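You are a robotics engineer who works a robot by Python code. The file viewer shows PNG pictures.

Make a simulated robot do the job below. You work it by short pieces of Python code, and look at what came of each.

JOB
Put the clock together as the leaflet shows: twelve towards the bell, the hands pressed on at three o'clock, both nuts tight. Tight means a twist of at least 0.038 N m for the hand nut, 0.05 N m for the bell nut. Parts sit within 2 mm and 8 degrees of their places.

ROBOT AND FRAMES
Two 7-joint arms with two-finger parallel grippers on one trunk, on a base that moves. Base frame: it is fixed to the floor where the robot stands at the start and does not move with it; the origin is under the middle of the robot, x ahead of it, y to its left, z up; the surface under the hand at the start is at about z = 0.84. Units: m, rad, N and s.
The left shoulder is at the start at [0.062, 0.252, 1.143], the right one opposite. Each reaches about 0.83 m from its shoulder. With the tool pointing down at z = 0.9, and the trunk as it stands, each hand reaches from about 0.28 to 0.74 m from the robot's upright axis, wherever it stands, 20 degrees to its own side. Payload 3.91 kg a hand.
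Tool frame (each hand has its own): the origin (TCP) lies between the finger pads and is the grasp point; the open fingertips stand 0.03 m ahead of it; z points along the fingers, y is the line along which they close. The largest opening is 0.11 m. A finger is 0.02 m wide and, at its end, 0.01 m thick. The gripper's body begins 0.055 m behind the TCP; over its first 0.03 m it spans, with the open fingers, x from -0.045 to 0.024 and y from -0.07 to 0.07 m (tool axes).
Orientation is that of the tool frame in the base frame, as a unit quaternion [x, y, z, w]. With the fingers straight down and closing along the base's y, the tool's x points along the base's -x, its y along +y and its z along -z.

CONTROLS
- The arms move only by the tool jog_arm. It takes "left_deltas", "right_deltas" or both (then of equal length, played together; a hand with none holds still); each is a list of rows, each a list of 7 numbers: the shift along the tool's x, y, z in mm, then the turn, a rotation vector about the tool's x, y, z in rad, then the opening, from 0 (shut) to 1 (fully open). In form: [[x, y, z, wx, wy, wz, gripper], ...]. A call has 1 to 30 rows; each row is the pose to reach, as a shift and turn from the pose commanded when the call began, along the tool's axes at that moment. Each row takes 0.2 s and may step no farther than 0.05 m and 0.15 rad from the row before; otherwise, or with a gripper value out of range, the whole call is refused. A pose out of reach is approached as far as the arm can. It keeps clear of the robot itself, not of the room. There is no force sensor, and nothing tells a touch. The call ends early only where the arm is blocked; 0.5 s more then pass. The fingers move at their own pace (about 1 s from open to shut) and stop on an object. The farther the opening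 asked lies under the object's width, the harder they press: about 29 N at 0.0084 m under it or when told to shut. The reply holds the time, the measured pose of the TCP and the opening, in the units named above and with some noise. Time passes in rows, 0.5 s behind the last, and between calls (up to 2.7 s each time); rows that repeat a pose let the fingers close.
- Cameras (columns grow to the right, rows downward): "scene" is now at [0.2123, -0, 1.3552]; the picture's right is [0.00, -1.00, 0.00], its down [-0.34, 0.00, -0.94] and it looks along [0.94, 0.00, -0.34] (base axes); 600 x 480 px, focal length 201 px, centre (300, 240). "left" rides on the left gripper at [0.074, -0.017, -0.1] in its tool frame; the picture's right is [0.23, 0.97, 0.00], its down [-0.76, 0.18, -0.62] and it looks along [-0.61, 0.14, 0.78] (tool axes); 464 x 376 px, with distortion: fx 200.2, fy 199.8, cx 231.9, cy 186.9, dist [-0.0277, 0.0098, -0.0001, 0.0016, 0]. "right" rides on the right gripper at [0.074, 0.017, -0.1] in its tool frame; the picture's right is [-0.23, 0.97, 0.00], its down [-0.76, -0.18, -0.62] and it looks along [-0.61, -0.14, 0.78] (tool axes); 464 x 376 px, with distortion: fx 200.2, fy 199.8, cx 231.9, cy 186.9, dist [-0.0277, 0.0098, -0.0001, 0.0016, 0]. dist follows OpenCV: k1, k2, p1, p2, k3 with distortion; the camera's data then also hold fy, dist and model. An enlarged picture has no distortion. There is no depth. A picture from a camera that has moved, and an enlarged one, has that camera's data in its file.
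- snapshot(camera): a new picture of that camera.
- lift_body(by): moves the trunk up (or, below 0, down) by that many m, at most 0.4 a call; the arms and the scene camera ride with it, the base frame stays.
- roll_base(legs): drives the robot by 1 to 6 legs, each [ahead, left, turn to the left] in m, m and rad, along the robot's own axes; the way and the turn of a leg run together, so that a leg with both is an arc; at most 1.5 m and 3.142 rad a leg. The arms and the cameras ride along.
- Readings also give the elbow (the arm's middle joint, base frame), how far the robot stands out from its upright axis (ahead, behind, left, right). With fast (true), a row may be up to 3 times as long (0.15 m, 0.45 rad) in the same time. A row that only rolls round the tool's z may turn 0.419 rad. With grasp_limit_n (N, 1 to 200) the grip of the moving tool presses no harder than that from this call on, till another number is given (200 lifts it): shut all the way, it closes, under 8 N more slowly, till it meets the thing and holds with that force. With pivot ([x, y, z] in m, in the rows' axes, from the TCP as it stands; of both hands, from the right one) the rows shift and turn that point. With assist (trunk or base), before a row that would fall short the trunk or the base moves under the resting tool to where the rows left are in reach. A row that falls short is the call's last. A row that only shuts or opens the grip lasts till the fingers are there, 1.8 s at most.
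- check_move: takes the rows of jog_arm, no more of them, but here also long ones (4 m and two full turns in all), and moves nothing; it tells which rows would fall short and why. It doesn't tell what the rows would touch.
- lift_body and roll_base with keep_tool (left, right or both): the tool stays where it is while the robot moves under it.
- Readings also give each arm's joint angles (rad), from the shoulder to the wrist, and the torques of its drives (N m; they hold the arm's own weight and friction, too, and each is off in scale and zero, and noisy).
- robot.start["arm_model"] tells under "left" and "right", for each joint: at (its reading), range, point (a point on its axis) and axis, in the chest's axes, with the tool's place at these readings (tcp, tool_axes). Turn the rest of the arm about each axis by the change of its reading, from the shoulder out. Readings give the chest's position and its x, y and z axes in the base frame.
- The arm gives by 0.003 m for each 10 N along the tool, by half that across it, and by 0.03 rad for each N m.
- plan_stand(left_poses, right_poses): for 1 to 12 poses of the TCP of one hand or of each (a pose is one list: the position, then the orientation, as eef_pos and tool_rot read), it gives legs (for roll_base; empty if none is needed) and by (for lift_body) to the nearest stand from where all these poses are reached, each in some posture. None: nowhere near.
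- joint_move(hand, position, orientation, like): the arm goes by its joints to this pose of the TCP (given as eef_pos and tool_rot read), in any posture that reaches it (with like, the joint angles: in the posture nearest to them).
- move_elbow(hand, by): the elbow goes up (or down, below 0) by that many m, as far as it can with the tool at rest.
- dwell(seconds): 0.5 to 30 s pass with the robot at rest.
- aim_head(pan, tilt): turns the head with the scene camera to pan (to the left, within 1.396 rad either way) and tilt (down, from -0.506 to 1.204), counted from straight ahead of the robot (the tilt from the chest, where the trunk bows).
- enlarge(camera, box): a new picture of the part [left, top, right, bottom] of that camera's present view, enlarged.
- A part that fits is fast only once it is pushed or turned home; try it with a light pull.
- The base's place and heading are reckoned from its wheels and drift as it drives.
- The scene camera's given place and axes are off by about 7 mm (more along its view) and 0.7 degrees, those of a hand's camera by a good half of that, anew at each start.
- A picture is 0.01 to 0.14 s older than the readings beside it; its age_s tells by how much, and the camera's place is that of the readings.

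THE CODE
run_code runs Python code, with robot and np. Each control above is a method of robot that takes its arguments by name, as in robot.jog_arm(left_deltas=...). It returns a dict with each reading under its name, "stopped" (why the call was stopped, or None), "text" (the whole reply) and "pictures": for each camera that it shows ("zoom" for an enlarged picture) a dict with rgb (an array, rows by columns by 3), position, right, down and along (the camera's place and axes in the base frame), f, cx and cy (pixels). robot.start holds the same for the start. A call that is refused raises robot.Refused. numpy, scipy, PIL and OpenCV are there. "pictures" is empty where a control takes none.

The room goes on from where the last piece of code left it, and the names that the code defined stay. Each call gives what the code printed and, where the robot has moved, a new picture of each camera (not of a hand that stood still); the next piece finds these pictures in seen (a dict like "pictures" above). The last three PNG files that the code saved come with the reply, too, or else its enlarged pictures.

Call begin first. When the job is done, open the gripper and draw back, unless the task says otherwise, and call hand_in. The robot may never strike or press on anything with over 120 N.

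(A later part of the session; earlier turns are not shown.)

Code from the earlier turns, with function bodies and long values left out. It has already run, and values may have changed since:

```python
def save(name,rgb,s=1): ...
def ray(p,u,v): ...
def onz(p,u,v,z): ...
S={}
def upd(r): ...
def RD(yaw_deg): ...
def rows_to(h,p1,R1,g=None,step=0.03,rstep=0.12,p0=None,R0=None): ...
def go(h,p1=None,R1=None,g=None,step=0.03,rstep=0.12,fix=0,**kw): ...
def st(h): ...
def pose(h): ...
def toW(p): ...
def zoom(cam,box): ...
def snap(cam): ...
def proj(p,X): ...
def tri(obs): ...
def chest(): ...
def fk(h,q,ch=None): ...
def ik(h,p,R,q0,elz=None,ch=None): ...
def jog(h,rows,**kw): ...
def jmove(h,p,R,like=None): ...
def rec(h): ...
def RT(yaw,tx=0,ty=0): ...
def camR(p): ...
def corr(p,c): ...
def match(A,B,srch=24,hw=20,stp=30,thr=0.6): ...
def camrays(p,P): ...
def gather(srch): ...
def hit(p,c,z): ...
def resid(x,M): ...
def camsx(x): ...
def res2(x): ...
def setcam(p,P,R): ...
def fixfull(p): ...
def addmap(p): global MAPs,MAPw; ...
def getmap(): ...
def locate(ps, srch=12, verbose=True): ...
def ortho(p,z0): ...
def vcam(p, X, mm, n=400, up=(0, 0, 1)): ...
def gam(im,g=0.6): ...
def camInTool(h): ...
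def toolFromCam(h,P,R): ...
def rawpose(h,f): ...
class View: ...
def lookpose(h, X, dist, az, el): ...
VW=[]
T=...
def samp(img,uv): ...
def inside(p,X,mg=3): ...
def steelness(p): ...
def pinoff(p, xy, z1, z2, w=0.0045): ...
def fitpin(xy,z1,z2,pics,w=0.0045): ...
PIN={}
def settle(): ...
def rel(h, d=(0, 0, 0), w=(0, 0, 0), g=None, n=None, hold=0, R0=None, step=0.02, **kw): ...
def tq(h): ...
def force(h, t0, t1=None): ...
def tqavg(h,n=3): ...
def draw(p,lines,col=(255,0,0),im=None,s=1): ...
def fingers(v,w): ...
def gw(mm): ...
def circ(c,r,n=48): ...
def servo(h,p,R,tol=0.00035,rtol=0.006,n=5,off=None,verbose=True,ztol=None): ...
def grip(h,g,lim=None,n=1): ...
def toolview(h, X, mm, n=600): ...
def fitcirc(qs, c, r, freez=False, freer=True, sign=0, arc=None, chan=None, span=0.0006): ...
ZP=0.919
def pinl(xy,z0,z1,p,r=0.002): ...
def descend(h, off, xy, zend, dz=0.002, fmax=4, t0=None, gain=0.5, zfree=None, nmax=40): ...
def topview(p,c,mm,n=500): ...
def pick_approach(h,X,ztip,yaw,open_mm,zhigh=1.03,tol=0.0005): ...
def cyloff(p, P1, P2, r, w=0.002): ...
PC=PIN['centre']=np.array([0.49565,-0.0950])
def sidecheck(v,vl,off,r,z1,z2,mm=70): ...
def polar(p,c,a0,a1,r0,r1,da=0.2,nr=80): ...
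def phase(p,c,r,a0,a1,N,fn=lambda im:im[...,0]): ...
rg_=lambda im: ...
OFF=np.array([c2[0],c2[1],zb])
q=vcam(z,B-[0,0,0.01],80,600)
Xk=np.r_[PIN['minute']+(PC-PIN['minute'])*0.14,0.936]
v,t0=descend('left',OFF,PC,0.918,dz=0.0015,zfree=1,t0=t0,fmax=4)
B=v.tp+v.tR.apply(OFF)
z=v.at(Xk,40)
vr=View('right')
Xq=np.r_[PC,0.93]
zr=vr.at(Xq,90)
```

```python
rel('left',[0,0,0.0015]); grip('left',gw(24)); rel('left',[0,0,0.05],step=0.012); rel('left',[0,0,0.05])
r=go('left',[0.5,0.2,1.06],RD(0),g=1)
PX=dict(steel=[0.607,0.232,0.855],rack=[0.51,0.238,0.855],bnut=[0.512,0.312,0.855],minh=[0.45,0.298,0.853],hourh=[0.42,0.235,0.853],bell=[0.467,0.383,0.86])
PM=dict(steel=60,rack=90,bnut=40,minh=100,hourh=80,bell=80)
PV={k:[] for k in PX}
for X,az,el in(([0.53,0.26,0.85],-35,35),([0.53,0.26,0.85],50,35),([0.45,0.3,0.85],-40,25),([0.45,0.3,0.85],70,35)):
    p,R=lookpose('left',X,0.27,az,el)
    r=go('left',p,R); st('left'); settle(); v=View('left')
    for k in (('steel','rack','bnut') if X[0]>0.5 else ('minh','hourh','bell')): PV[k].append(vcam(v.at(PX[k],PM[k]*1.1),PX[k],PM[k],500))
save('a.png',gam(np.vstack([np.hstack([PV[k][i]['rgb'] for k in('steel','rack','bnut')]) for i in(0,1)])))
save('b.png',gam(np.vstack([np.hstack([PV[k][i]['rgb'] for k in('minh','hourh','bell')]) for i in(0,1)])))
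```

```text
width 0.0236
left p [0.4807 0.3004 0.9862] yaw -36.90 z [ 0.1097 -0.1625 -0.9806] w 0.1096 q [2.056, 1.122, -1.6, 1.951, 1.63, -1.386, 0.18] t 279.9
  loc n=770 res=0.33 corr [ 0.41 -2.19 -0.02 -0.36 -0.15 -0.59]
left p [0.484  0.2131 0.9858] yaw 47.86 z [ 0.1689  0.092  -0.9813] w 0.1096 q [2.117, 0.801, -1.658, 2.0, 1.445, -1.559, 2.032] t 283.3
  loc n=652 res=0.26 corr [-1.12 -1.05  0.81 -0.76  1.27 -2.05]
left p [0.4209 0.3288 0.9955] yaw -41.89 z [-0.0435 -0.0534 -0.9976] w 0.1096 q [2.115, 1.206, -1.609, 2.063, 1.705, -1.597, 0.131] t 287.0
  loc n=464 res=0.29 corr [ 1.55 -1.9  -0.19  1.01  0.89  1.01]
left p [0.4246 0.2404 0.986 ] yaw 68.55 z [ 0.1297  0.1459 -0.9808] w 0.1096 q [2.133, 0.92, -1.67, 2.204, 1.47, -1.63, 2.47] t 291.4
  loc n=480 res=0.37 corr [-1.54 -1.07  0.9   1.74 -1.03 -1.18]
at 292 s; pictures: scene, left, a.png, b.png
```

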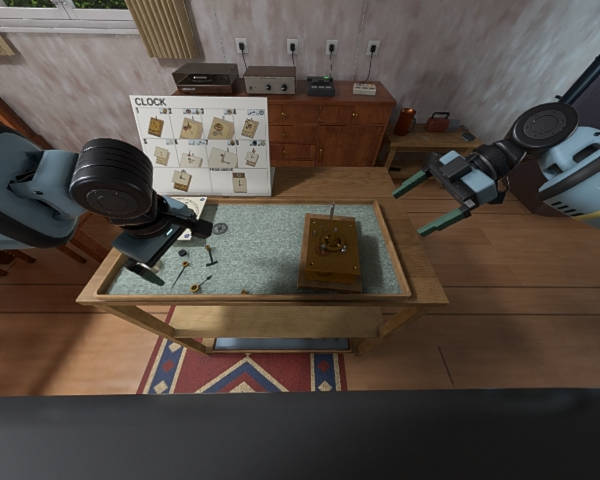

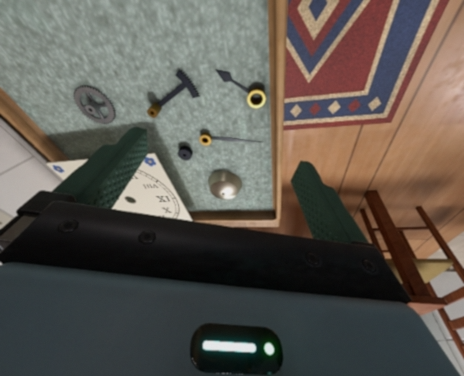

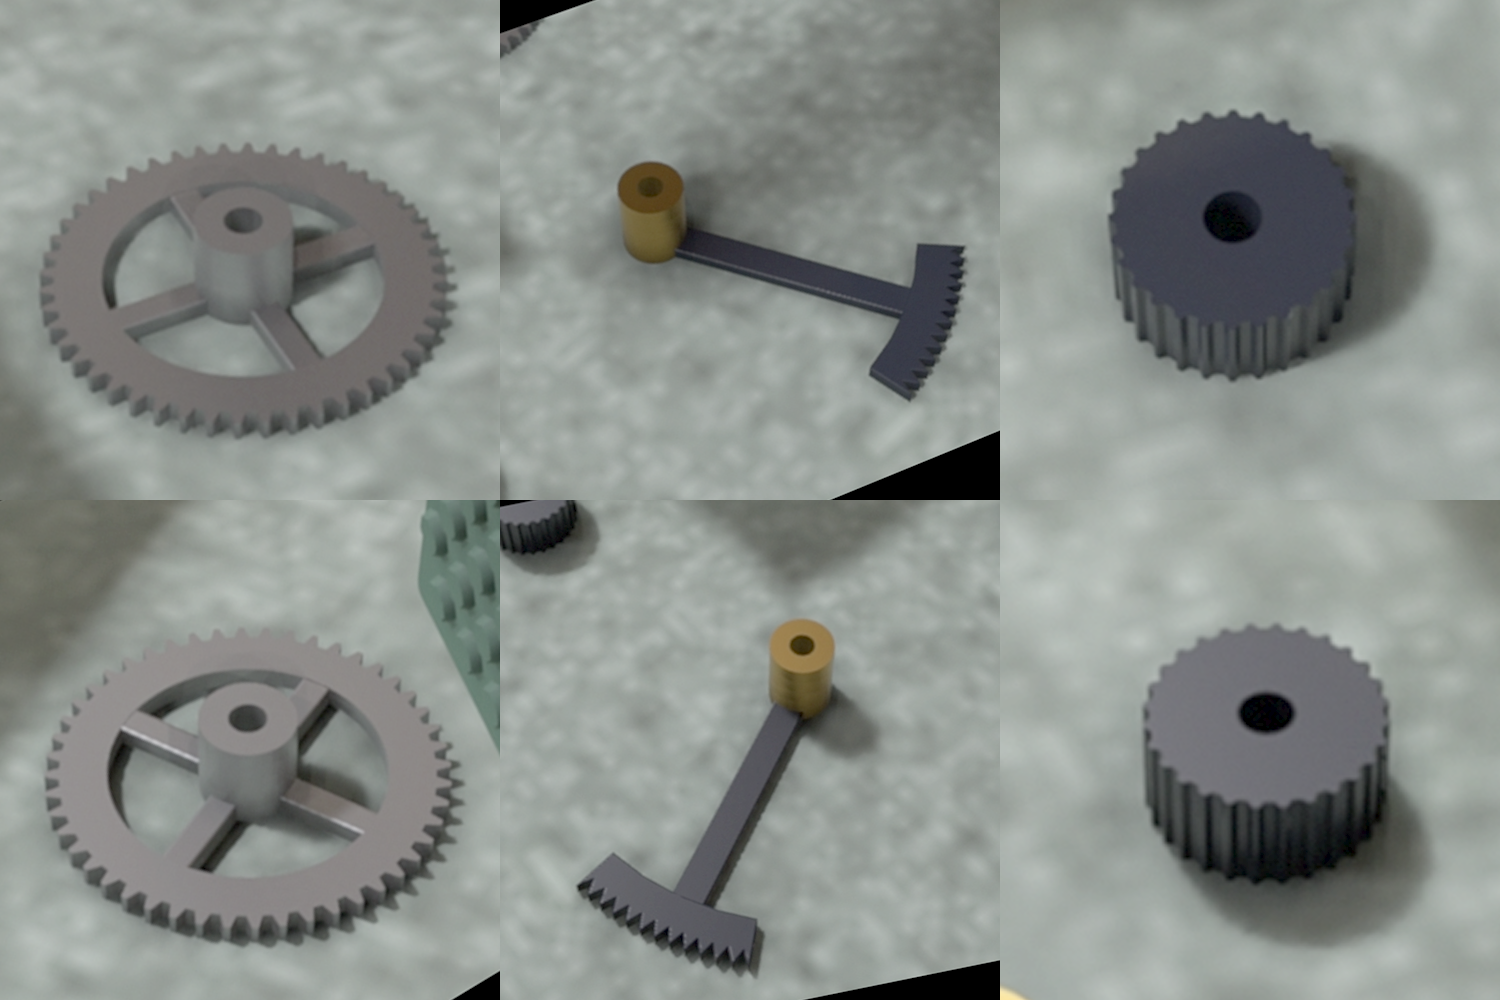

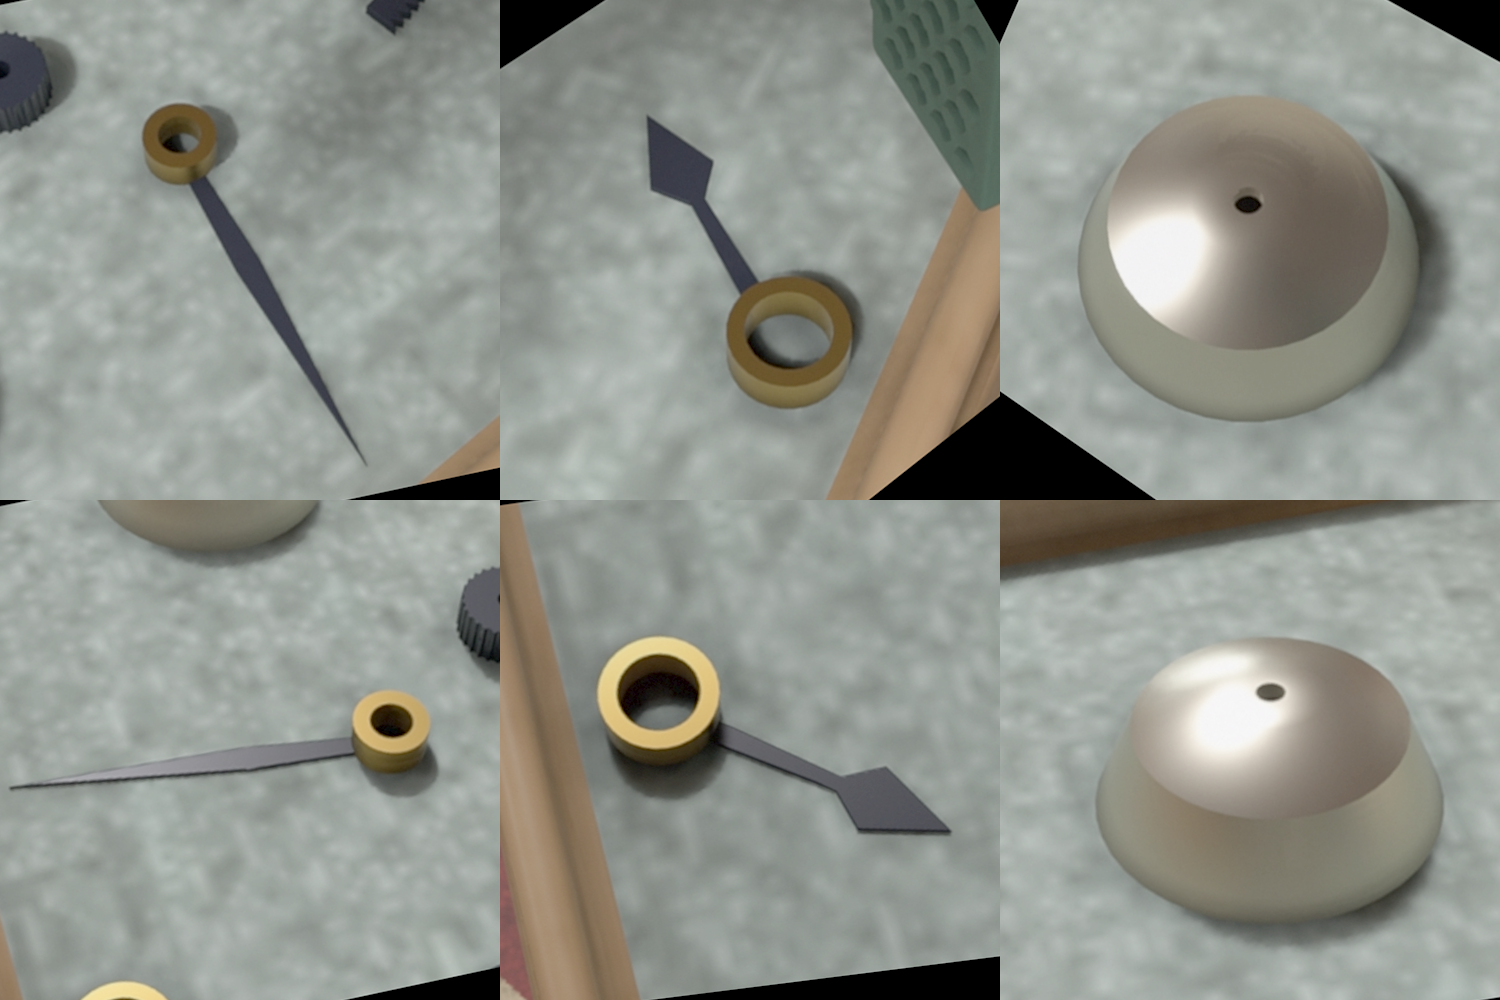

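```python
pk=dict(steel=((243,220),(247,217),0.0023,0.006),rack=((150,187),(302,145),0.0023,0.006),bnut=((232,216),(267,212),0.0023,None),minh=((179,135),(391,220),0.0042,0.0075),hourh=((289,331),(159,193),0.0068,0.0098),bell=((248,199),(270,192),0.0023,None))
TOP={}
for k,(a_,b_,r1,r2) in pk.items():
    X,e=tri([(PV[k][0],*a_),(PV[k][1],*b_)]); print(k,X,e)
    c1,_=fitcirc(PV[k],X,r1,freez=True)
    if r2: c2,_=fitcirc(PV[k],X,r2,freez=True)
    TOP[k]=X
tipm=tri([(PV['minh'][0],367,465),(PV['minh'][1],9,288)]); tiph=tri([(PV['hourh'][0],147,116),(PV['hourh'][1],451,331)]); print(tipm,tiph)
ra=tri([(PV['rack'][0],418,244),(PV['rack'][1],256,419)]); rb=tri([(PV['rack'][0],371,371),(PV['rack'][1],113,354)]); print(ra,rb)
ang=lambda d:np.degrees(np.arctan2(d[1],d[0]))
print('minute',ang(tipm[0]-TOP['minh']),np.linalg.norm((tipm[0]-TOP['minh'])[:2]),'hour',ang(tiph[0]-TOP['hourh']),'rack',ang((ra[0]+rb[0])/2-TOP['rack']))
print('rack target',ang((T['bank1'][0]+T['bank2'][0])[:2]/2-PIN['rack']),np.linalg.norm(T['bank1'][0]-T['bank2'][0]))
H4=np.array([T[k][0] for k in('hnl','hnr','hfr','hfl')]); print(H4,H4.mean(0),ang(H4[3]+H4[2]-H4[0]-H4[1]),ang(H4[0]+H4[3]-H4[1]-H4[2])-90,ang(T['btip'][0][:2]-PC))
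print('steel dist',np.linalg.norm(PIN['steel']-PC),ang(PIN['steel']-PC))
```

```text
steel [0.6075 0.2327 0.8598] [0.0602 0.0602]
circle [607.61 232.59 859.6 ] r 2.16 res 0.031
circle [607.62 232.61 859.6 ] r 5.97 res 0.032
rack [0.5281 0.2448 0.8637] [0.0127 0.0127]
circle [528.05 244.73 863.68] r 2.10 res 0.065
circle [528.06 244.73 863.4 ] r 5.77 res 0.055
bnut [0.5139 0.3129 0.8578] [0.0236 0.0236]
circle [513.96 313.   857.47] r 2.06 res 0.029
minh [0.4784 0.2933 0.8559] [0.0094 0.0094]
circle [478.62 293.31 855.63] r 3.98 res 0.053
circle [478.21 293.31 855.99] r 7.46 res 0.021
hourh [0.4083 0.2475 0.8554] [0.0149 0.0149]
circle [408.17 247.37 855.54] r 6.73 res 0.035
circle [408.29 247.36 855.5 ] r 9.68 res 0.027
bell [0.4707 0.3838 0.8707] [0.1653 0.1653]
circle [470.62 383.72 870.56] r 2.02 res 0.026
(array([0.4027, 0.3086, 0.8488]), array([0.148, 0.148])) (array([0.4476, 0.2146, 0.8486]), array([0.0544, 0.0544]))
(array([0.4907, 0.2135, 0.8509]), array([0.0274, 0.0274])) (array([0.4795, 0.2395, 0.8501]), array([0.1424, 0.1424]))
minute 168.53184781846912 0.07716702002944194 hour -39.93240750128841 rack -156.93495977237822
rack target -49.94078545329958 0.01306089424031053
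[[ 0.4344 -0.0377  0.9189]
 [ 0.4228 -0.1357  0.9192]
 [ 0.5566 -0.1522  0.9193]
 [ 0.5686 -0.0538  0.9189]] [ 0.4956 -0.0948  0.9191] -6.936352457362565 -6.871046562026365 -6.778346179159673
steel dist 0.0358471956271236 -141.70040467098372
at 292 s; pictures: none, as the robot has not moved
```

```python
def close_and_measure(h,X,r,lim=15,lift=0.05,mm=60,zc=None):
    grip(h,0,lim); settle(); v=View(h); c=v.tR.inv().apply(X-v.tp); zb=v.tp[2]-0.848; print('pred',c,zb)
    rel(h,[0,0,0.008],step=0.003); rel(h,[0,0,lift]); print('width',S[h+'_gripper_width'])
    q=toolview(h,[0,0,zc or c[2]+0.005],mm,700); c2,r2=fitcirc([q],[c[0],{'left':-0.0009,'right':0.0001}[h],c[2]],r,span=0.0009)
    return v,c2,r2,zb,q
r=go('left',[0.5,0.25,1.0],RD(0),g=gw(26))
v=pick_approach('left',TOP['rack'],0.852,-57,26,zhigh=0.96)
vp,c2,r2,zb,q=close_and_measure('left',TOP['rack'],0.0022,mm=60)
save('a.png',draw(q,[circ(c2,r2),circ(c2,0.006)],im=gam(q['rgb'])))
```

```text
left p [0.5289 0.2431 0.9064] yaw -57.33 z [-0.0019  0.0006 -1.    ] w 0.0255 q [1.953, 0.778, -1.674, 1.672, 1.52, -1.438, -0.099] t 298.0
servo left tcp [0.5282 0.2444 0.902 ] 
 [[-1.39  1.94 -6.96 -1.22 -2.59  5.56]
 [ 0.87  0.84 -0.13 -1.26 -1.99  5.01]
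 [ 0.21 -0.96 -0.43  7.56  6.83 -3.52]
 [-0.13  0.4  -0.3  -1.02 -1.99 -4.15]]
z 0.8663 e [-0.32 -0.44] F [-0.5  0.2 -0.6] w 0.0255
z 0.8607 e [-0.32  0.67] F [-0.7 -0.   0.4] w 0.0255
z 0.8543 e [-0.33 -0.43] F [-0.3  0.  -0.4] w 0.0255
z 0.8521 e [-0.1   0.53] F [-0.2  0.1  1. ] w 0.0255
tcp [0.5281 0.2453 0.8821] rot err [1.7601 2.1608 3.3508]
width 0.011
  loc n=180 res=0.57 corr [ 0.57 -2.16  1.09 -0.88  0.5   1.97]
pred [-0.     -0.      0.0182] 0.033895763363459896
width 0.011
circle [-0.36 -1.   18.19] r 2.31 res 0.021
at 306 s; pictures: scene, left, a.png
```

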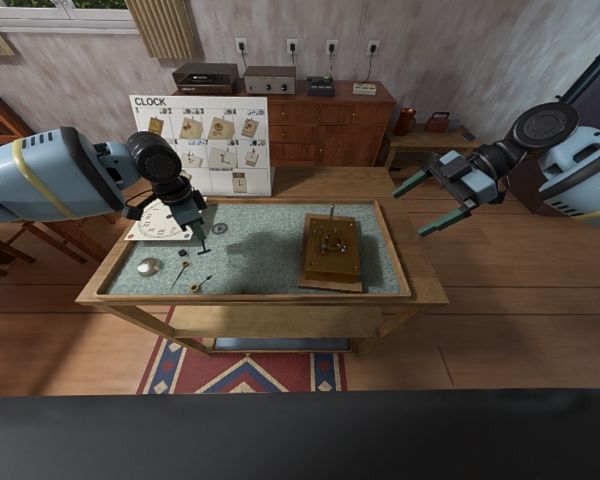

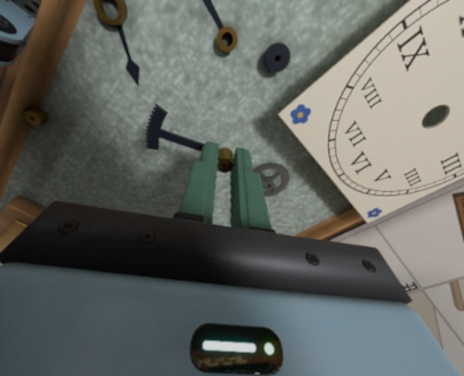

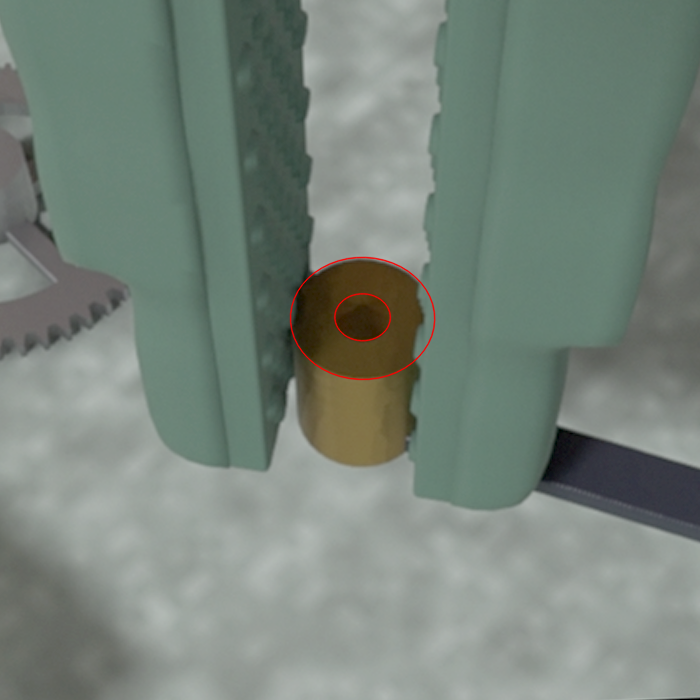

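```python
OFF=np.array([c2[0],c2[1],zb]); YAW=-57+0.19+107.0; PR=PIN['rack']
r=go('left',[0.5,0.2,1.06],RD(0)); r=go('left',[*PR,1.06],RD(YAW)); r=go('left',[*PR,0.985],RD(YAW),step=0.015); st('left')
v=servo('left',[*PR,0.9425],RD(YAW),off=OFF,tol=0.0005,n=4)
B=v.tp+v.tR.apply(OFF); d50=np.array([np.cos(np.radians(-49.94)),np.sin(np.radians(-49.94)),0]); l50=np.array([-d50[1],d50[0],0])
Xq=B+d50*0.035+[0,0,0.0025]; z=v.at(Xq,80); q=vcam(z,Xq,80,700)
arm=[np.array([B+s_*0.0025*l50+[0,0,0.0025],B+s_*0.0025*l50+d50*0.05+[0,0,0.0025]]) for s_ in(-1,1)]
vr=View('right'); qr=vcam(vr.at(B+d50*0.02,80),B+d50*0.02,80,700)
save('a.png',np.hstack([draw(q,arm,im=gam(q['rgb'])),draw(qr,arm+[circ(B,0.006)]+pinl(PR,ZP,0.9385,qr),im=gam(qr['rgb']))]))
```

```text
left p [ 0.5207 -0.0511  0.9823] yaw 50.09 z [ 0.0036  0.0052 -1.    ] w 0.011 q [2.114, 0.016, -1.677, 1.257, 1.703, -1.51, 2.107] t 312.5
servo left tcp [ 0.5194 -0.0502  0.9763] 
 [[-0.43 -0.3  -7.6  -5.16  2.24  0.94]
 [ 0.65 -0.34 -0.44 -4.07  2.39  0.66]
 [ 0.38 -0.31  0.07 -4.03  2.51  0.81]]
  loc n=272 res=0.49 corr [-0.38  4.92  0.11 -1.22 -1.41 -0.69]
at 314 s; pictures: scene, left, a.png
```

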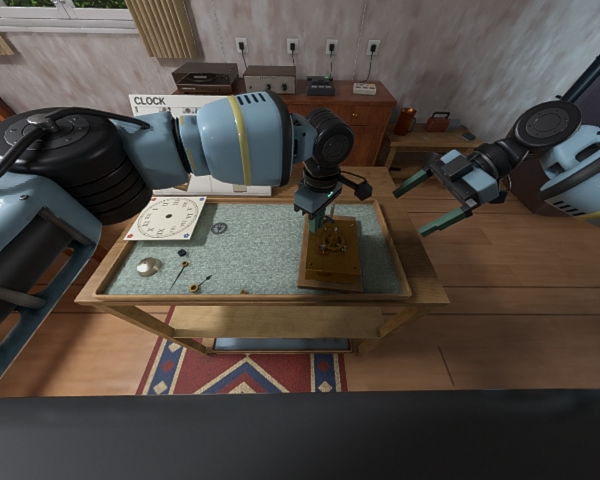

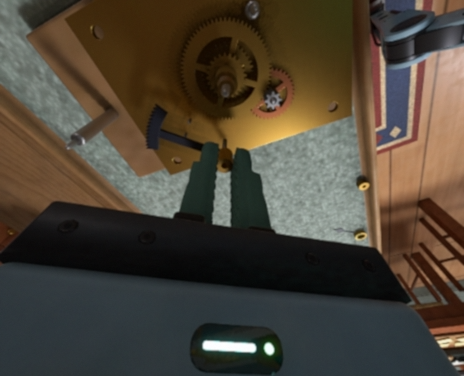

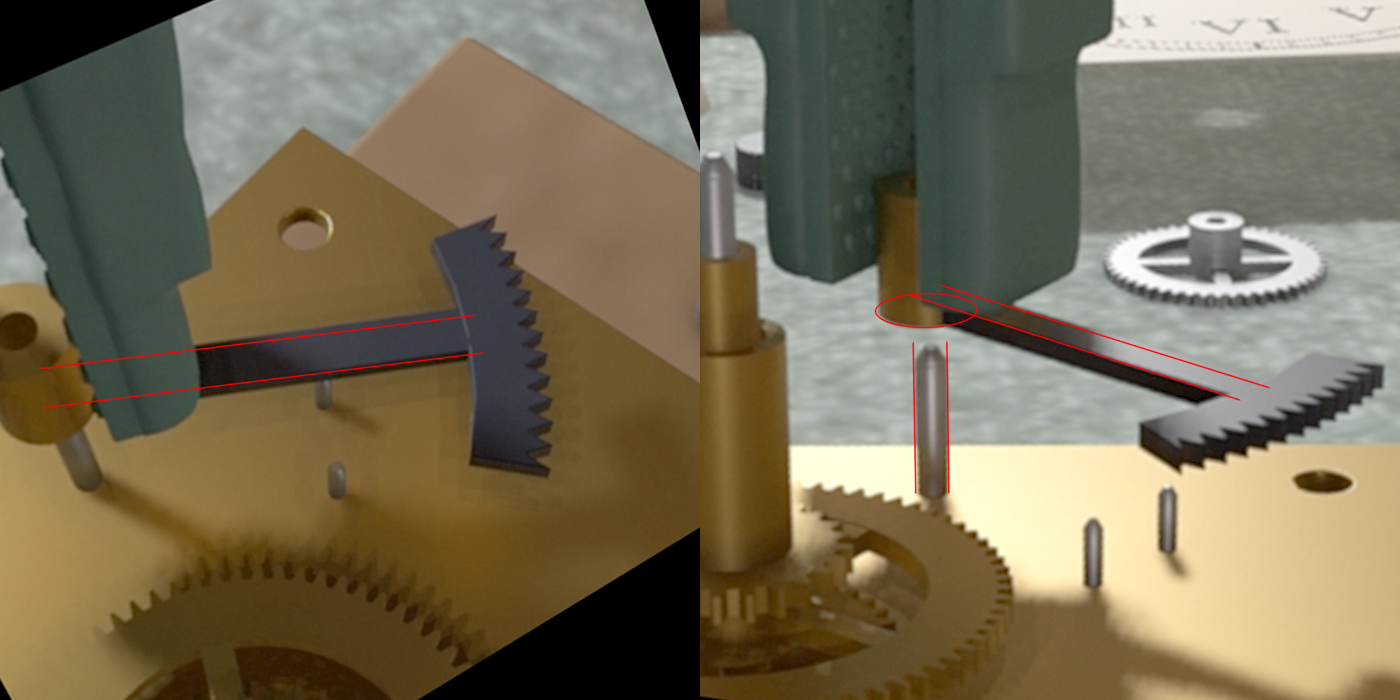

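```python
v,t0=descend('left',OFF,PR,0.933,dz=0.002,zfree=0.936,fmax=3)
v,t0=descend('left',OFF,PR,0.9215,dz=0.003,zfree=1,t0=t0,fmax=3)
v,t0=descend('left',OFF,PR,0.918,dz=0.0013,zfree=1,t0=t0,fmax=3.5)
B=v.tp+v.tR.apply(OFF)
Xq=B+d50*0.03+[0,0,0.0025]; q=vcam(v.at(Xq,80),Xq,80,600)
vr=View('right'); qr=vcam(vr.at(B+d50*0.02,80),B+d50*0.02,80,600)
save('a.png',np.hstack([gam(q['rgb']),gam(qr['rgb'])]))
```

```text
z 0.9405 e [ 0.34 -0.5 ] F [-0.4  0.1  0.3] w 0.011
z 0.9389 e [ 0.47 -0.11] F [-0.5  0.3  1.1] w 0.011
z 0.9365 e [-0.48 -0.14] F [-0.3 -0.1  0.4] w 0.011
z 0.9349 e [ 0.34 -0.17] F [-0.3 -0.3  0.7] w 0.011
z 0.9325 e [0.03 0.18] F [-0.6 -0.7  0.9] w 0.011
z 0.9299 e [0.06 0.17] F [-0.5  0.2  0.8] w 0.011
z 0.9265 e [-0.02  0.15] F [ 0.2 -0.  -0.1] w 0.011
z 0.9240 e [0.09 0.12] F [-0.1  0.4  1.3] w 0.011
z 0.9216 e [-0.01  0.16] F [0.1 0.6 0.9] w 0.011
z 0.9204 e [0.05 0.17] F [-0.2  0.7  1. ] w 0.011
z 0.9193 e [0.06 0.09] F [0.5 0.4 1. ] w 0.011
z 0.9193 e [0.06 0.07] F [0.3 0.5 4.3] w 0.011
force
  loc n=291 res=0.49 corr [-0.34  4.9   0.03 -1.17 -1.69 -0.59]
at 322 s; pictures: scene, left, a.png
```

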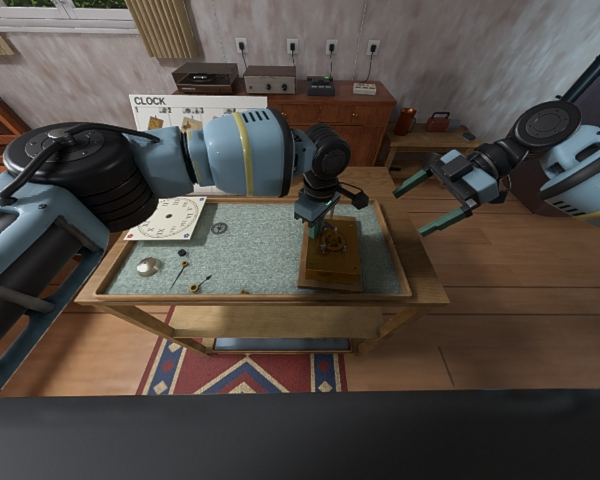

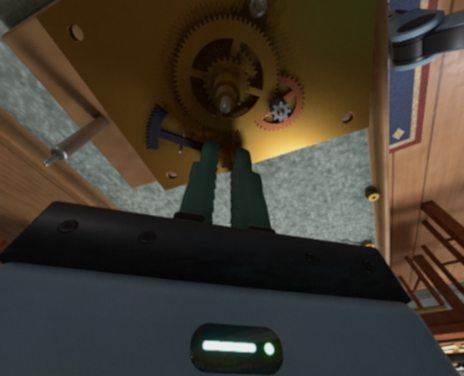

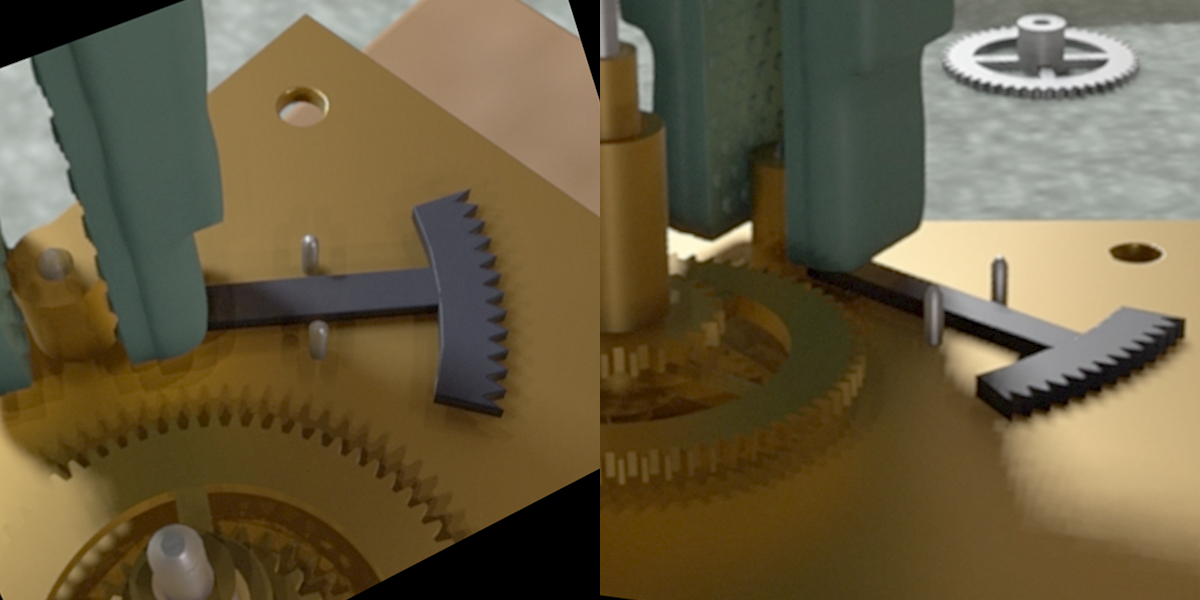

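```python
rel('left',[0,0,0.0012]); grip('left',gw(20)); rel('left',[0,0,0.04],step=0.012); rel('left',[0,0,0.07])
r=go('left',[0.56,0.2,1.05],RD(0),g=gw(26))
TOP['steel']=np.array([0.6076,0.2326,0.8597])
v=pick_approach('left',TOP['steel'],0.8522,-30,26,zhigh=0.96)
vp,c2,r2,zb,q=close_and_measure('left',TOP['steel'],0.0022,mm=60)
save('a.png',draw(q,[circ(c2,r2),circ(c2,0.006),circ([c2[0],c2[1],zb-0.003],0.0252)],im=gam(q['rgb'])))
```

```text
width 0.0202
left p [0.6068 0.2329 0.9041] yaw -29.77 z [-0.0024 -0.0059 -1.    ] w 0.0262 q [1.953, 0.572, -1.667, 1.267, 1.569, -1.436, 0.178] t 329.5
servo left tcp [0.6083 0.2326 0.8972] 
 [[ 0.41  1.48 -8.13  4.32 -2.33 -2.87]
 [ 0.39  0.3  -0.38 -4.02 -2.13 -2.3 ]
 [-0.02 -0.46 -0.22 -3.83 -2.3  -2.51]
 [-0.67  0.03  0.51  5.09 -2.67 -2.7 ]]
z 0.8611 e [-0.14  0.34] F [-0.3  0.2  0.3] w 0.0262
z 0.8555 e [ 0.26 -0.61] F [0.3 0.1 0.7] w 0.0262
z 0.8524 e [-0.05 -0.55] F [-0.1  0.   0.4] w 0.0262
tcp [0.6076 0.2322 0.8824] rot err [-4.7217  2.7227  2.8713]
width 0.0113
  loc n=171 res=0.52 corr [ 0.01 -2.1   0.75  0.6   0.82  2.05]
pred [-0.0001 -0.      0.0226] 0.03425446645681729
width 0.0113
circle [ 0.09 -1.   22.56] r 2.32 res 0.016
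at 337 s; pictures: scene, left, a.png
```

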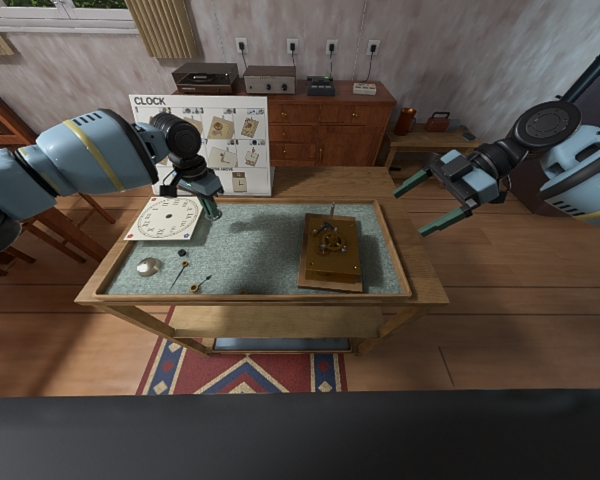

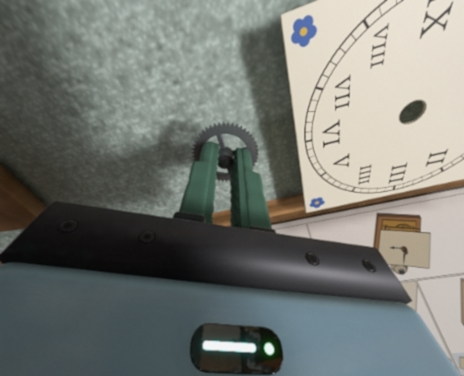

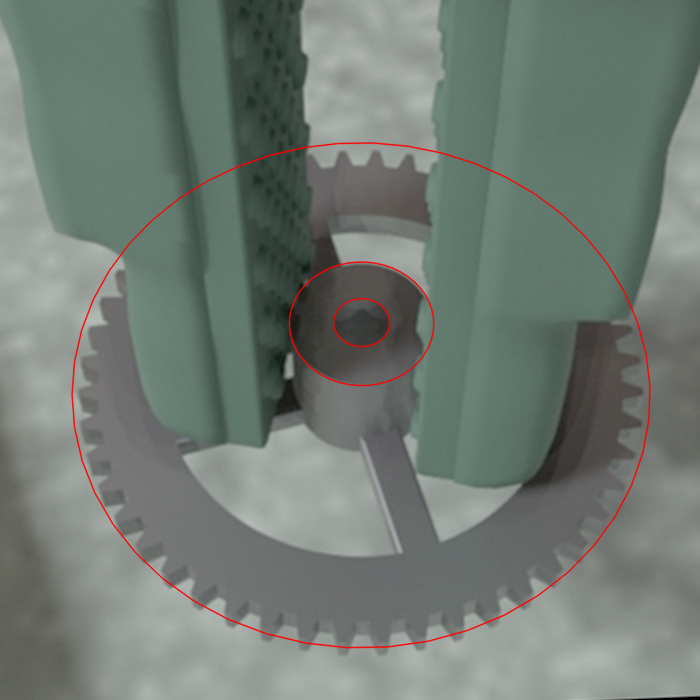

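```python
OFF=np.array([c2[0],c2[1],zb]); YAW=-100; PS=PIN['steel']
r=go('left',[0.52,0.15,1.06],RD(-60)); r=go('left',[*PS,1.05],RD(YAW)); st('left')
v=servo('left',[*PS,0.985],RD(YAW),off=OFF,tol=0.001,n=0)
rel('left',np.r_[PS,0.985]-(v.tp+v.tR.apply(OFF)),step=0.012)
v=servo('left',[*PS,0.982],RD(YAW),off=OFF,tol=0.0007,n=3,ztol=0.002)
v,t0=descend('left',OFF,PS,0.948,dz=0.007,gain=0.7,fmax=3)
v=servo('left',[*PS,0.947],RD(YAW),off=OFF,tol=0.0005,n=4)
B=v.tp+v.tR.apply(OFF); vr=View('right'); qr=vcam(vr.at(B,70),B,70,600)
save('a.png',draw(qr,[circ(B,0.0246),circ(B+[0,0,.003],0.0246)]+pinl(PS,0.93,0.944,qr),im=gam(qr['rgb'])))
```

```text
left p [ 0.4684 -0.1206  1.0486] yaw -99.67 z [-0.0044  0.0009 -1.    ] w 0.0113 q [2.162, -0.145, -1.527, 1.213, 1.717, -1.648, -0.372] t 341.5
servo left tcp [ 0.4688 -0.1198  1.0494] 
 [[ -0.15   2.2  -30.12  -3.68  -3.54  -4.73]]
servo left tcp [ 0.4684 -0.1176  1.0165] 
 [[-0.87 -0.92 -3.31 -2.08 -3.13 -5.76]
 [ 0.13 -0.01 -0.2  -2.57 -2.36  2.11]]
z 0.9751 e [-0.14  0.33] F [-0.   0.1  0.6] w 0.0113
z 0.9685 e [-0.09 -0.16] F [0.3 0.  0.8] w 0.0113
z 0.9607 e [0.05 0.31] F [0.  0.4 0.8] w 0.0113
z 0.9542 e [-0.03  0.33] F [0.1 0.3 1. ] w 0.0113
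z 0.9477 e [-0.02  0.57] F [0.2 0.5 0.1] w 0.0113
servo left tcp [ 0.4683 -0.1173  0.9809] 
 [[ 0.   -0.54 -0.7  -1.72 -2.81  2.46]
 [ 0.5   0.84 -0.91 -1.98 -2.47  2.78]
 [ 0.31 -0.2   0.33 -1.83 -2.57  2.81]]
  loc n=276 res=0.52 corr [-0.51  4.92  0.15 -1.34 -1.7  -0.78]
at 348 s; pictures: scene, left, a.png
```

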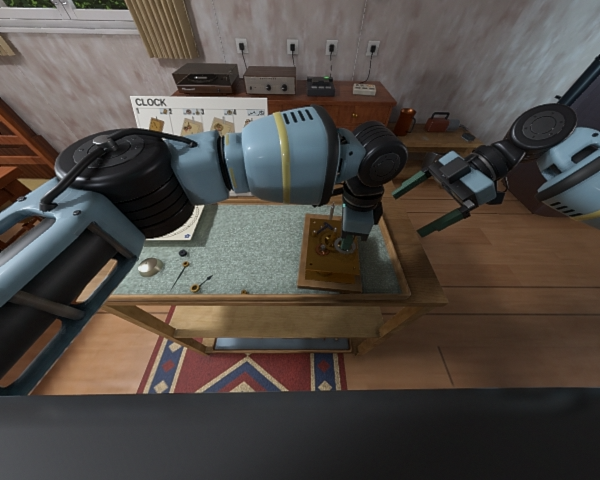

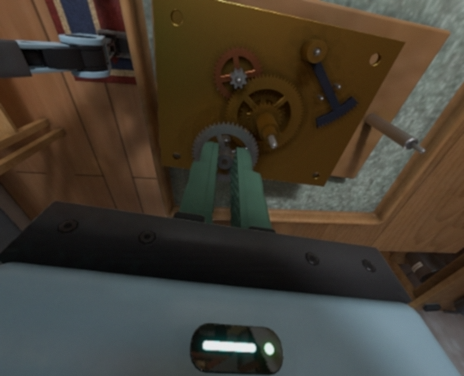

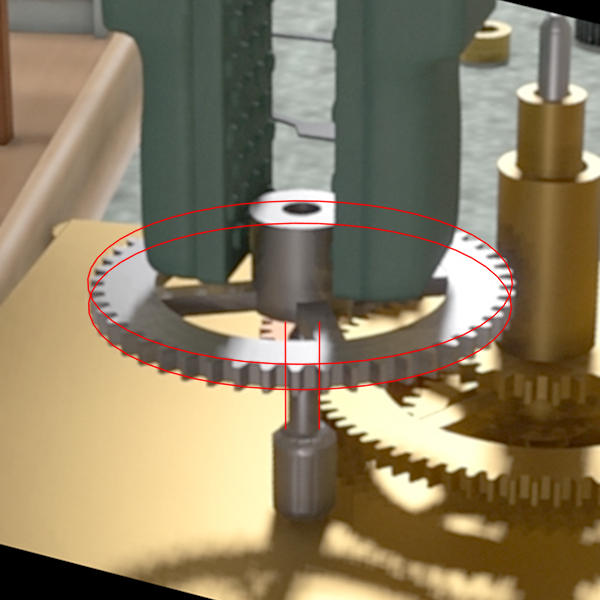

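```python
v,t0=descend('left',OFF,PS,0.9345,dz=0.002,zfree=0.942,fmax=3)
B=v.tp+v.tR.apply(OFF); u_=(PC-PS)/np.linalg.norm(PC-PS); Xk=np.r_[PS+u_*0.0238,0.934]
z=v.at(Xk,40)
save('a.png',gam(np.hstack([topview(z,[*Xk[:2],0.9322],30,600),topview(z,[*Xk[:2],B[2]+0.003],30,600)])))
```

```text
z 0.9447 e [-0.31  0.31] F [-0.3  0.2  0.6] w 0.0113
z 0.9425 e [0.63 0.37] F [-0.4  0.2  0.6] w 0.0113
z 0.9410 e [0.02 0.08] F [0.  0.3 1.6] w 0.0113
z 0.9395 e [0.06 0.09] F [-0.2  0.5  1.8] w 0.0113
z 0.9369 e [-0.08 -0.  ] F [0.1 0.5 0.5] w 0.0113
z 0.9356 e [ 0.11 -0.28] F [-0.1  0.7  0.9] w 0.0113
z 0.9341 e [ 0.08 -0.2 ] F [0.1 0.2 0.1] w 0.0113
at 352 s; pictures: scene, left, a.png
```

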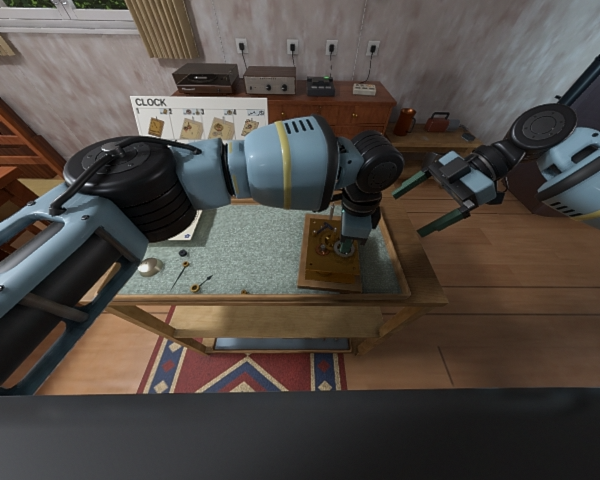

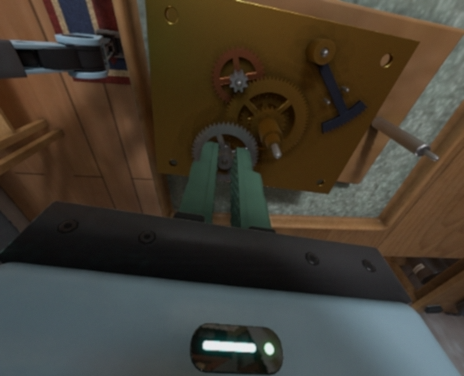

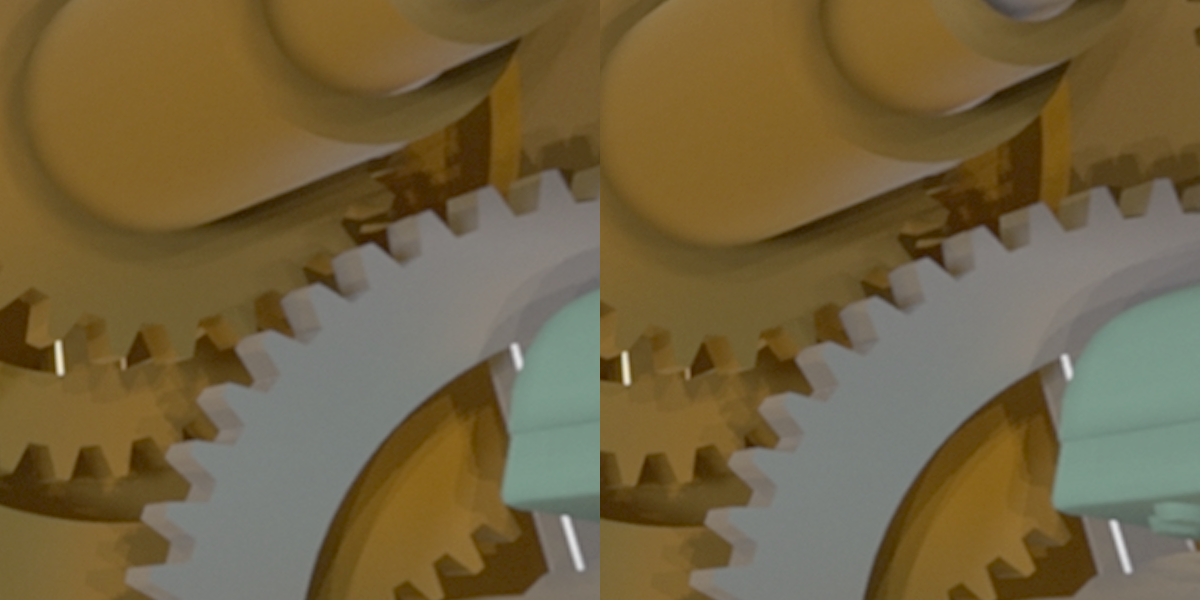

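```python
v,t0=descend('left',OFF,PS,0.926,dz=0.0013,zfree=1,t0=t0,fmax=4)
B=v.tp+v.tR.apply(OFF); z=v.at(Xk,40); vr=View('right'); qr=vcam(vr.at(Xk,80),Xk,80,600)
save('a.png',gam(np.hstack([topview(z,[*Xk[:2],B[2]+0.003],30,600),qr['rgb']])))
```

```text
z 0.9333 e [ 0.04 -0.27] F [-0.1  0.1  0.7] w 0.0113
z 0.9317 e [-0.01 -0.48] F [ 0.2  0.1 -0.4] w 0.0113
z 0.9305 e [ 0.08 -0.44] F [0.  0.5 1.4] w 0.0113
z 0.9305 e [ 0.09 -0.4 ] F [0.  0.2 2.8] w 0.0113
z 0.9305 e [ 0.07 -0.44] F [0.2 0.8 6.9] w 0.0113
force
  loc n=273 res=0.52 corr [-0.44  4.93 -0.06 -1.17 -2.13 -0.58]
at 355 s; pictures: scene, left, a.png
```

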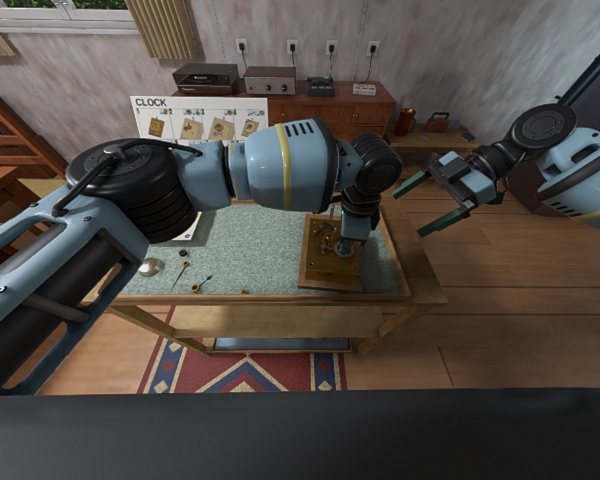

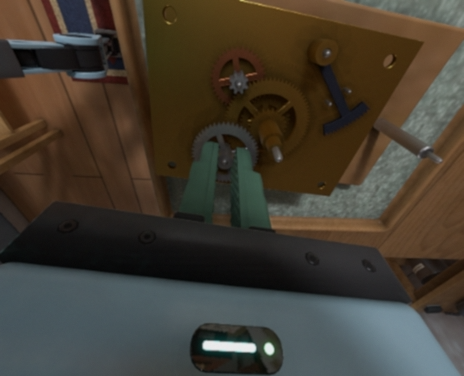

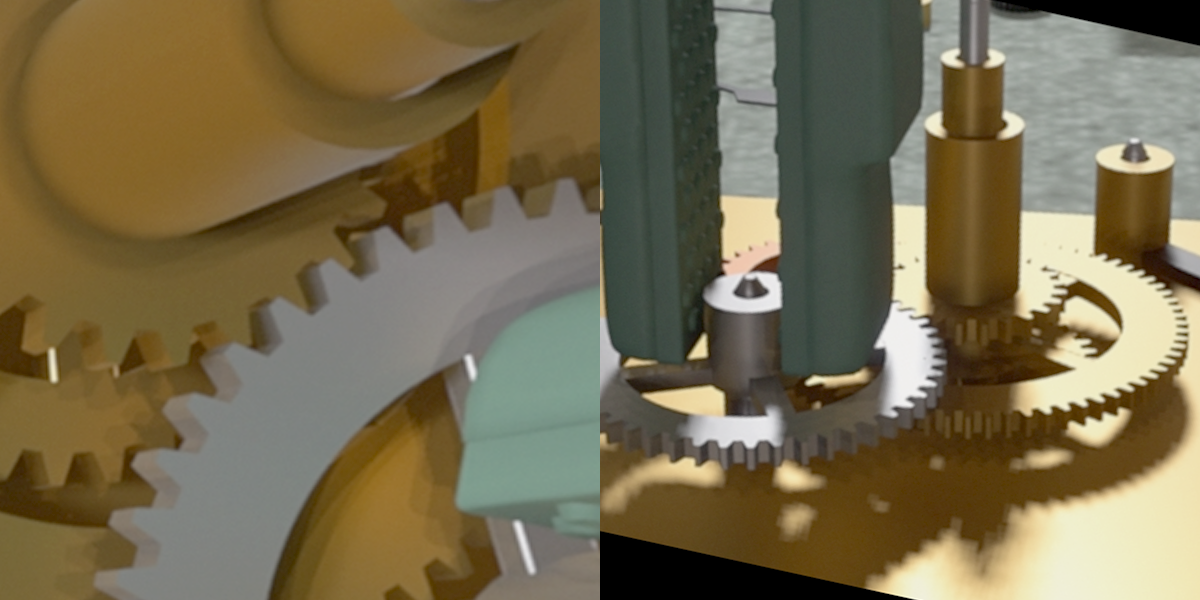

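```python
rel('left',[0,0,0.002]); grip('left',gw(19)); rel('left',[0,0,0.06],step=0.012); rel('left',[0,0,0.04])
r=go('left',[0.5,0.2,1.07],RD(-30),g=1)
Xq=np.r_[PS,0.933]
p,R=lookpose('right',Xq,0.25,80,82); print(p,R.apply([0,0,1])); r=go('right',p,R); settle(); vr=View('right')
qr=vcam(vr.at(Xq+[0.01,0,0],60),Xq+[0.01,0,0],60,700)
q0=vcam(VW[1].z[2],Xq,40,700)
save('a.png',np.hstack([draw(qr,[circ([*PS,0.9305],0.004),circ([*PS,0.9422],0.006),circ([*PC,0.9322],0.0125)],im=gam(qr['rgb'])),draw(q0,[circ([*PS,0.9305],0.004),circ([*PS,0.919],0.004),circ([*PS,0.944],0.0007)],im=gam(q0['rgb']))]))
```

```text
width 0.0193
[ 0.4528 -0.237   0.9752] [ 0.0424  0.8415 -0.5386]
  loc n=20 res=0.64 corr [-0.12  4.47  0.22 -1.08 -2.12 -1.47]
at 362 s; pictures: scene, right, left, a.png
```

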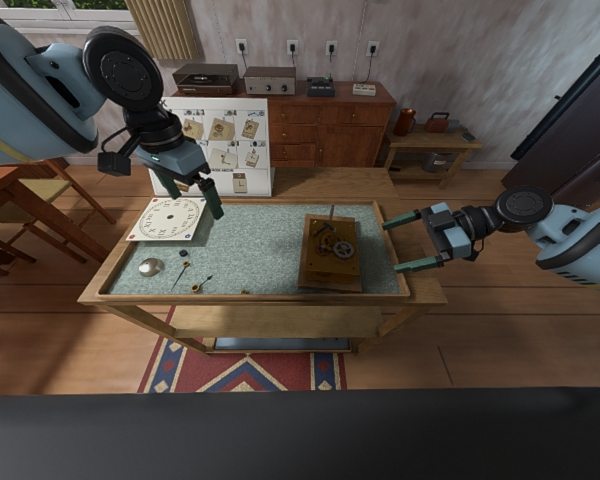

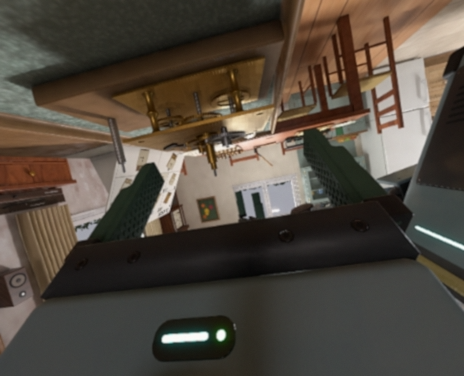

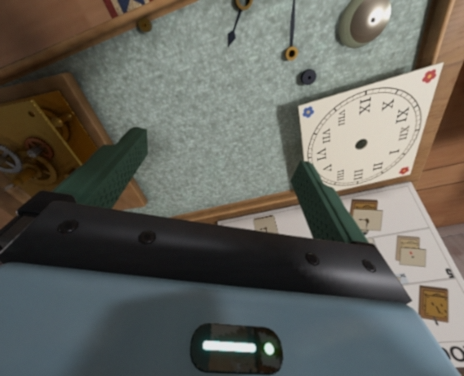

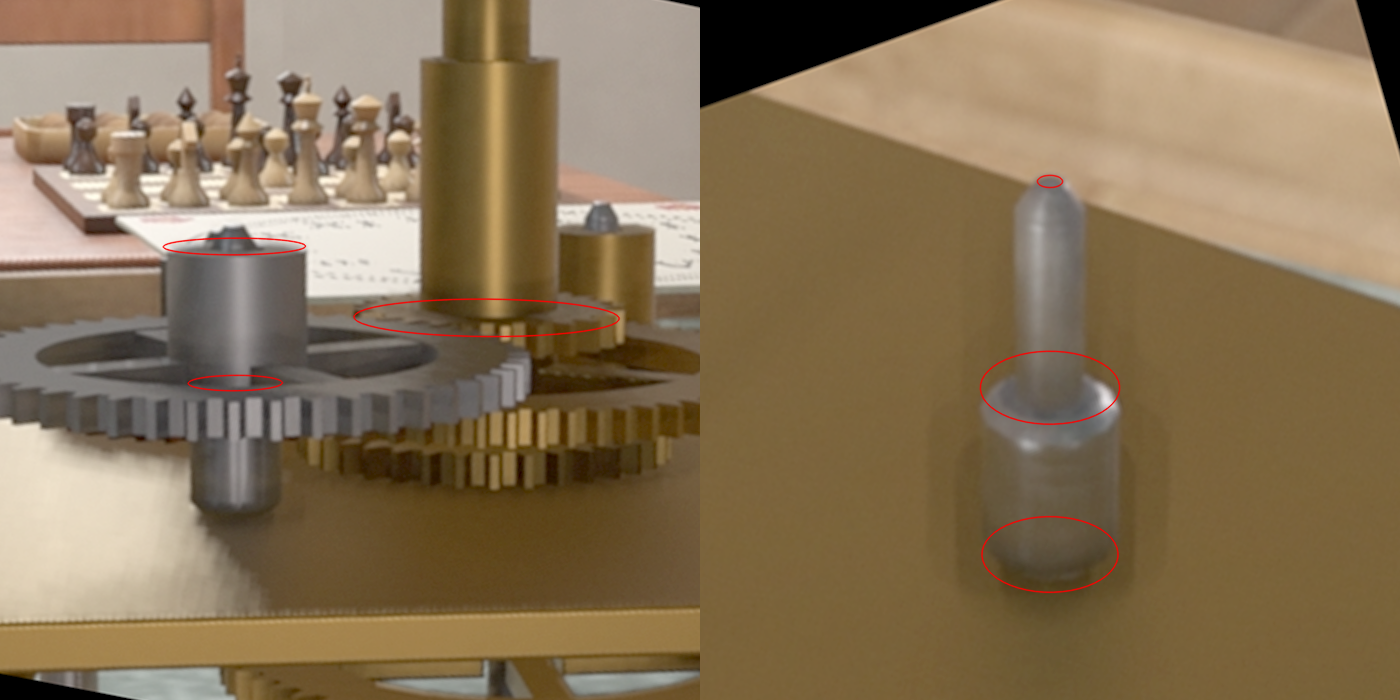

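```python
r=go('right',[0.45,-0.3,1.06],RD(30))
Xd=np.array([0.635,0.375,0.883]); DV=[]
for X,dist,az,el in((Xd,0.30,0,22),(Xd,0.33,-40,50)):
    p,R=lookpose('left',X,dist,az,el); print(p)
    r=go('left',p,R); st('left'); settle(); v=View('left'); v.at(Xd,240); DV.append(v)
    for dx in(-1,1):
        for dy in(-1,1): v.at(Xd+[dx*0.07,dy*0.07,-0.01],80)
save('a.png',np.hstack([vcam(v.z[0],Xd,260,800)['rgb'] for v in DV]))
```

```text
[0.5912 0.3791 1.0581]
left p [0.5927 0.3791 1.0579] yaw -2.03 z [-0.0494 -0.0741 -0.996 ] w 0.1096 q [2.218, 0.813, -1.621, 1.166, 1.749, -1.738, 0.337] t 367.1
  loc n=324 res=0.33 corr [-0.87 -1.58 -0.13 -1.61  0.07  0.06]
[0.5274 0.4706 1.0363]
left p [0.5254 0.4711 1.0389] yaw -42.06 z [ 0.2836 -0.3234 -0.9028] w 0.1096 q [2.068, 1.328, -1.459, 1.536, 1.841, -1.379, -0.538] t 369.6
  loc n=529 res=0.48 corr [ 1.81 -3.02 -1.11 -0.67 -0.6   0.03]
at 370 s; pictures: scene, right, left, a.png
```

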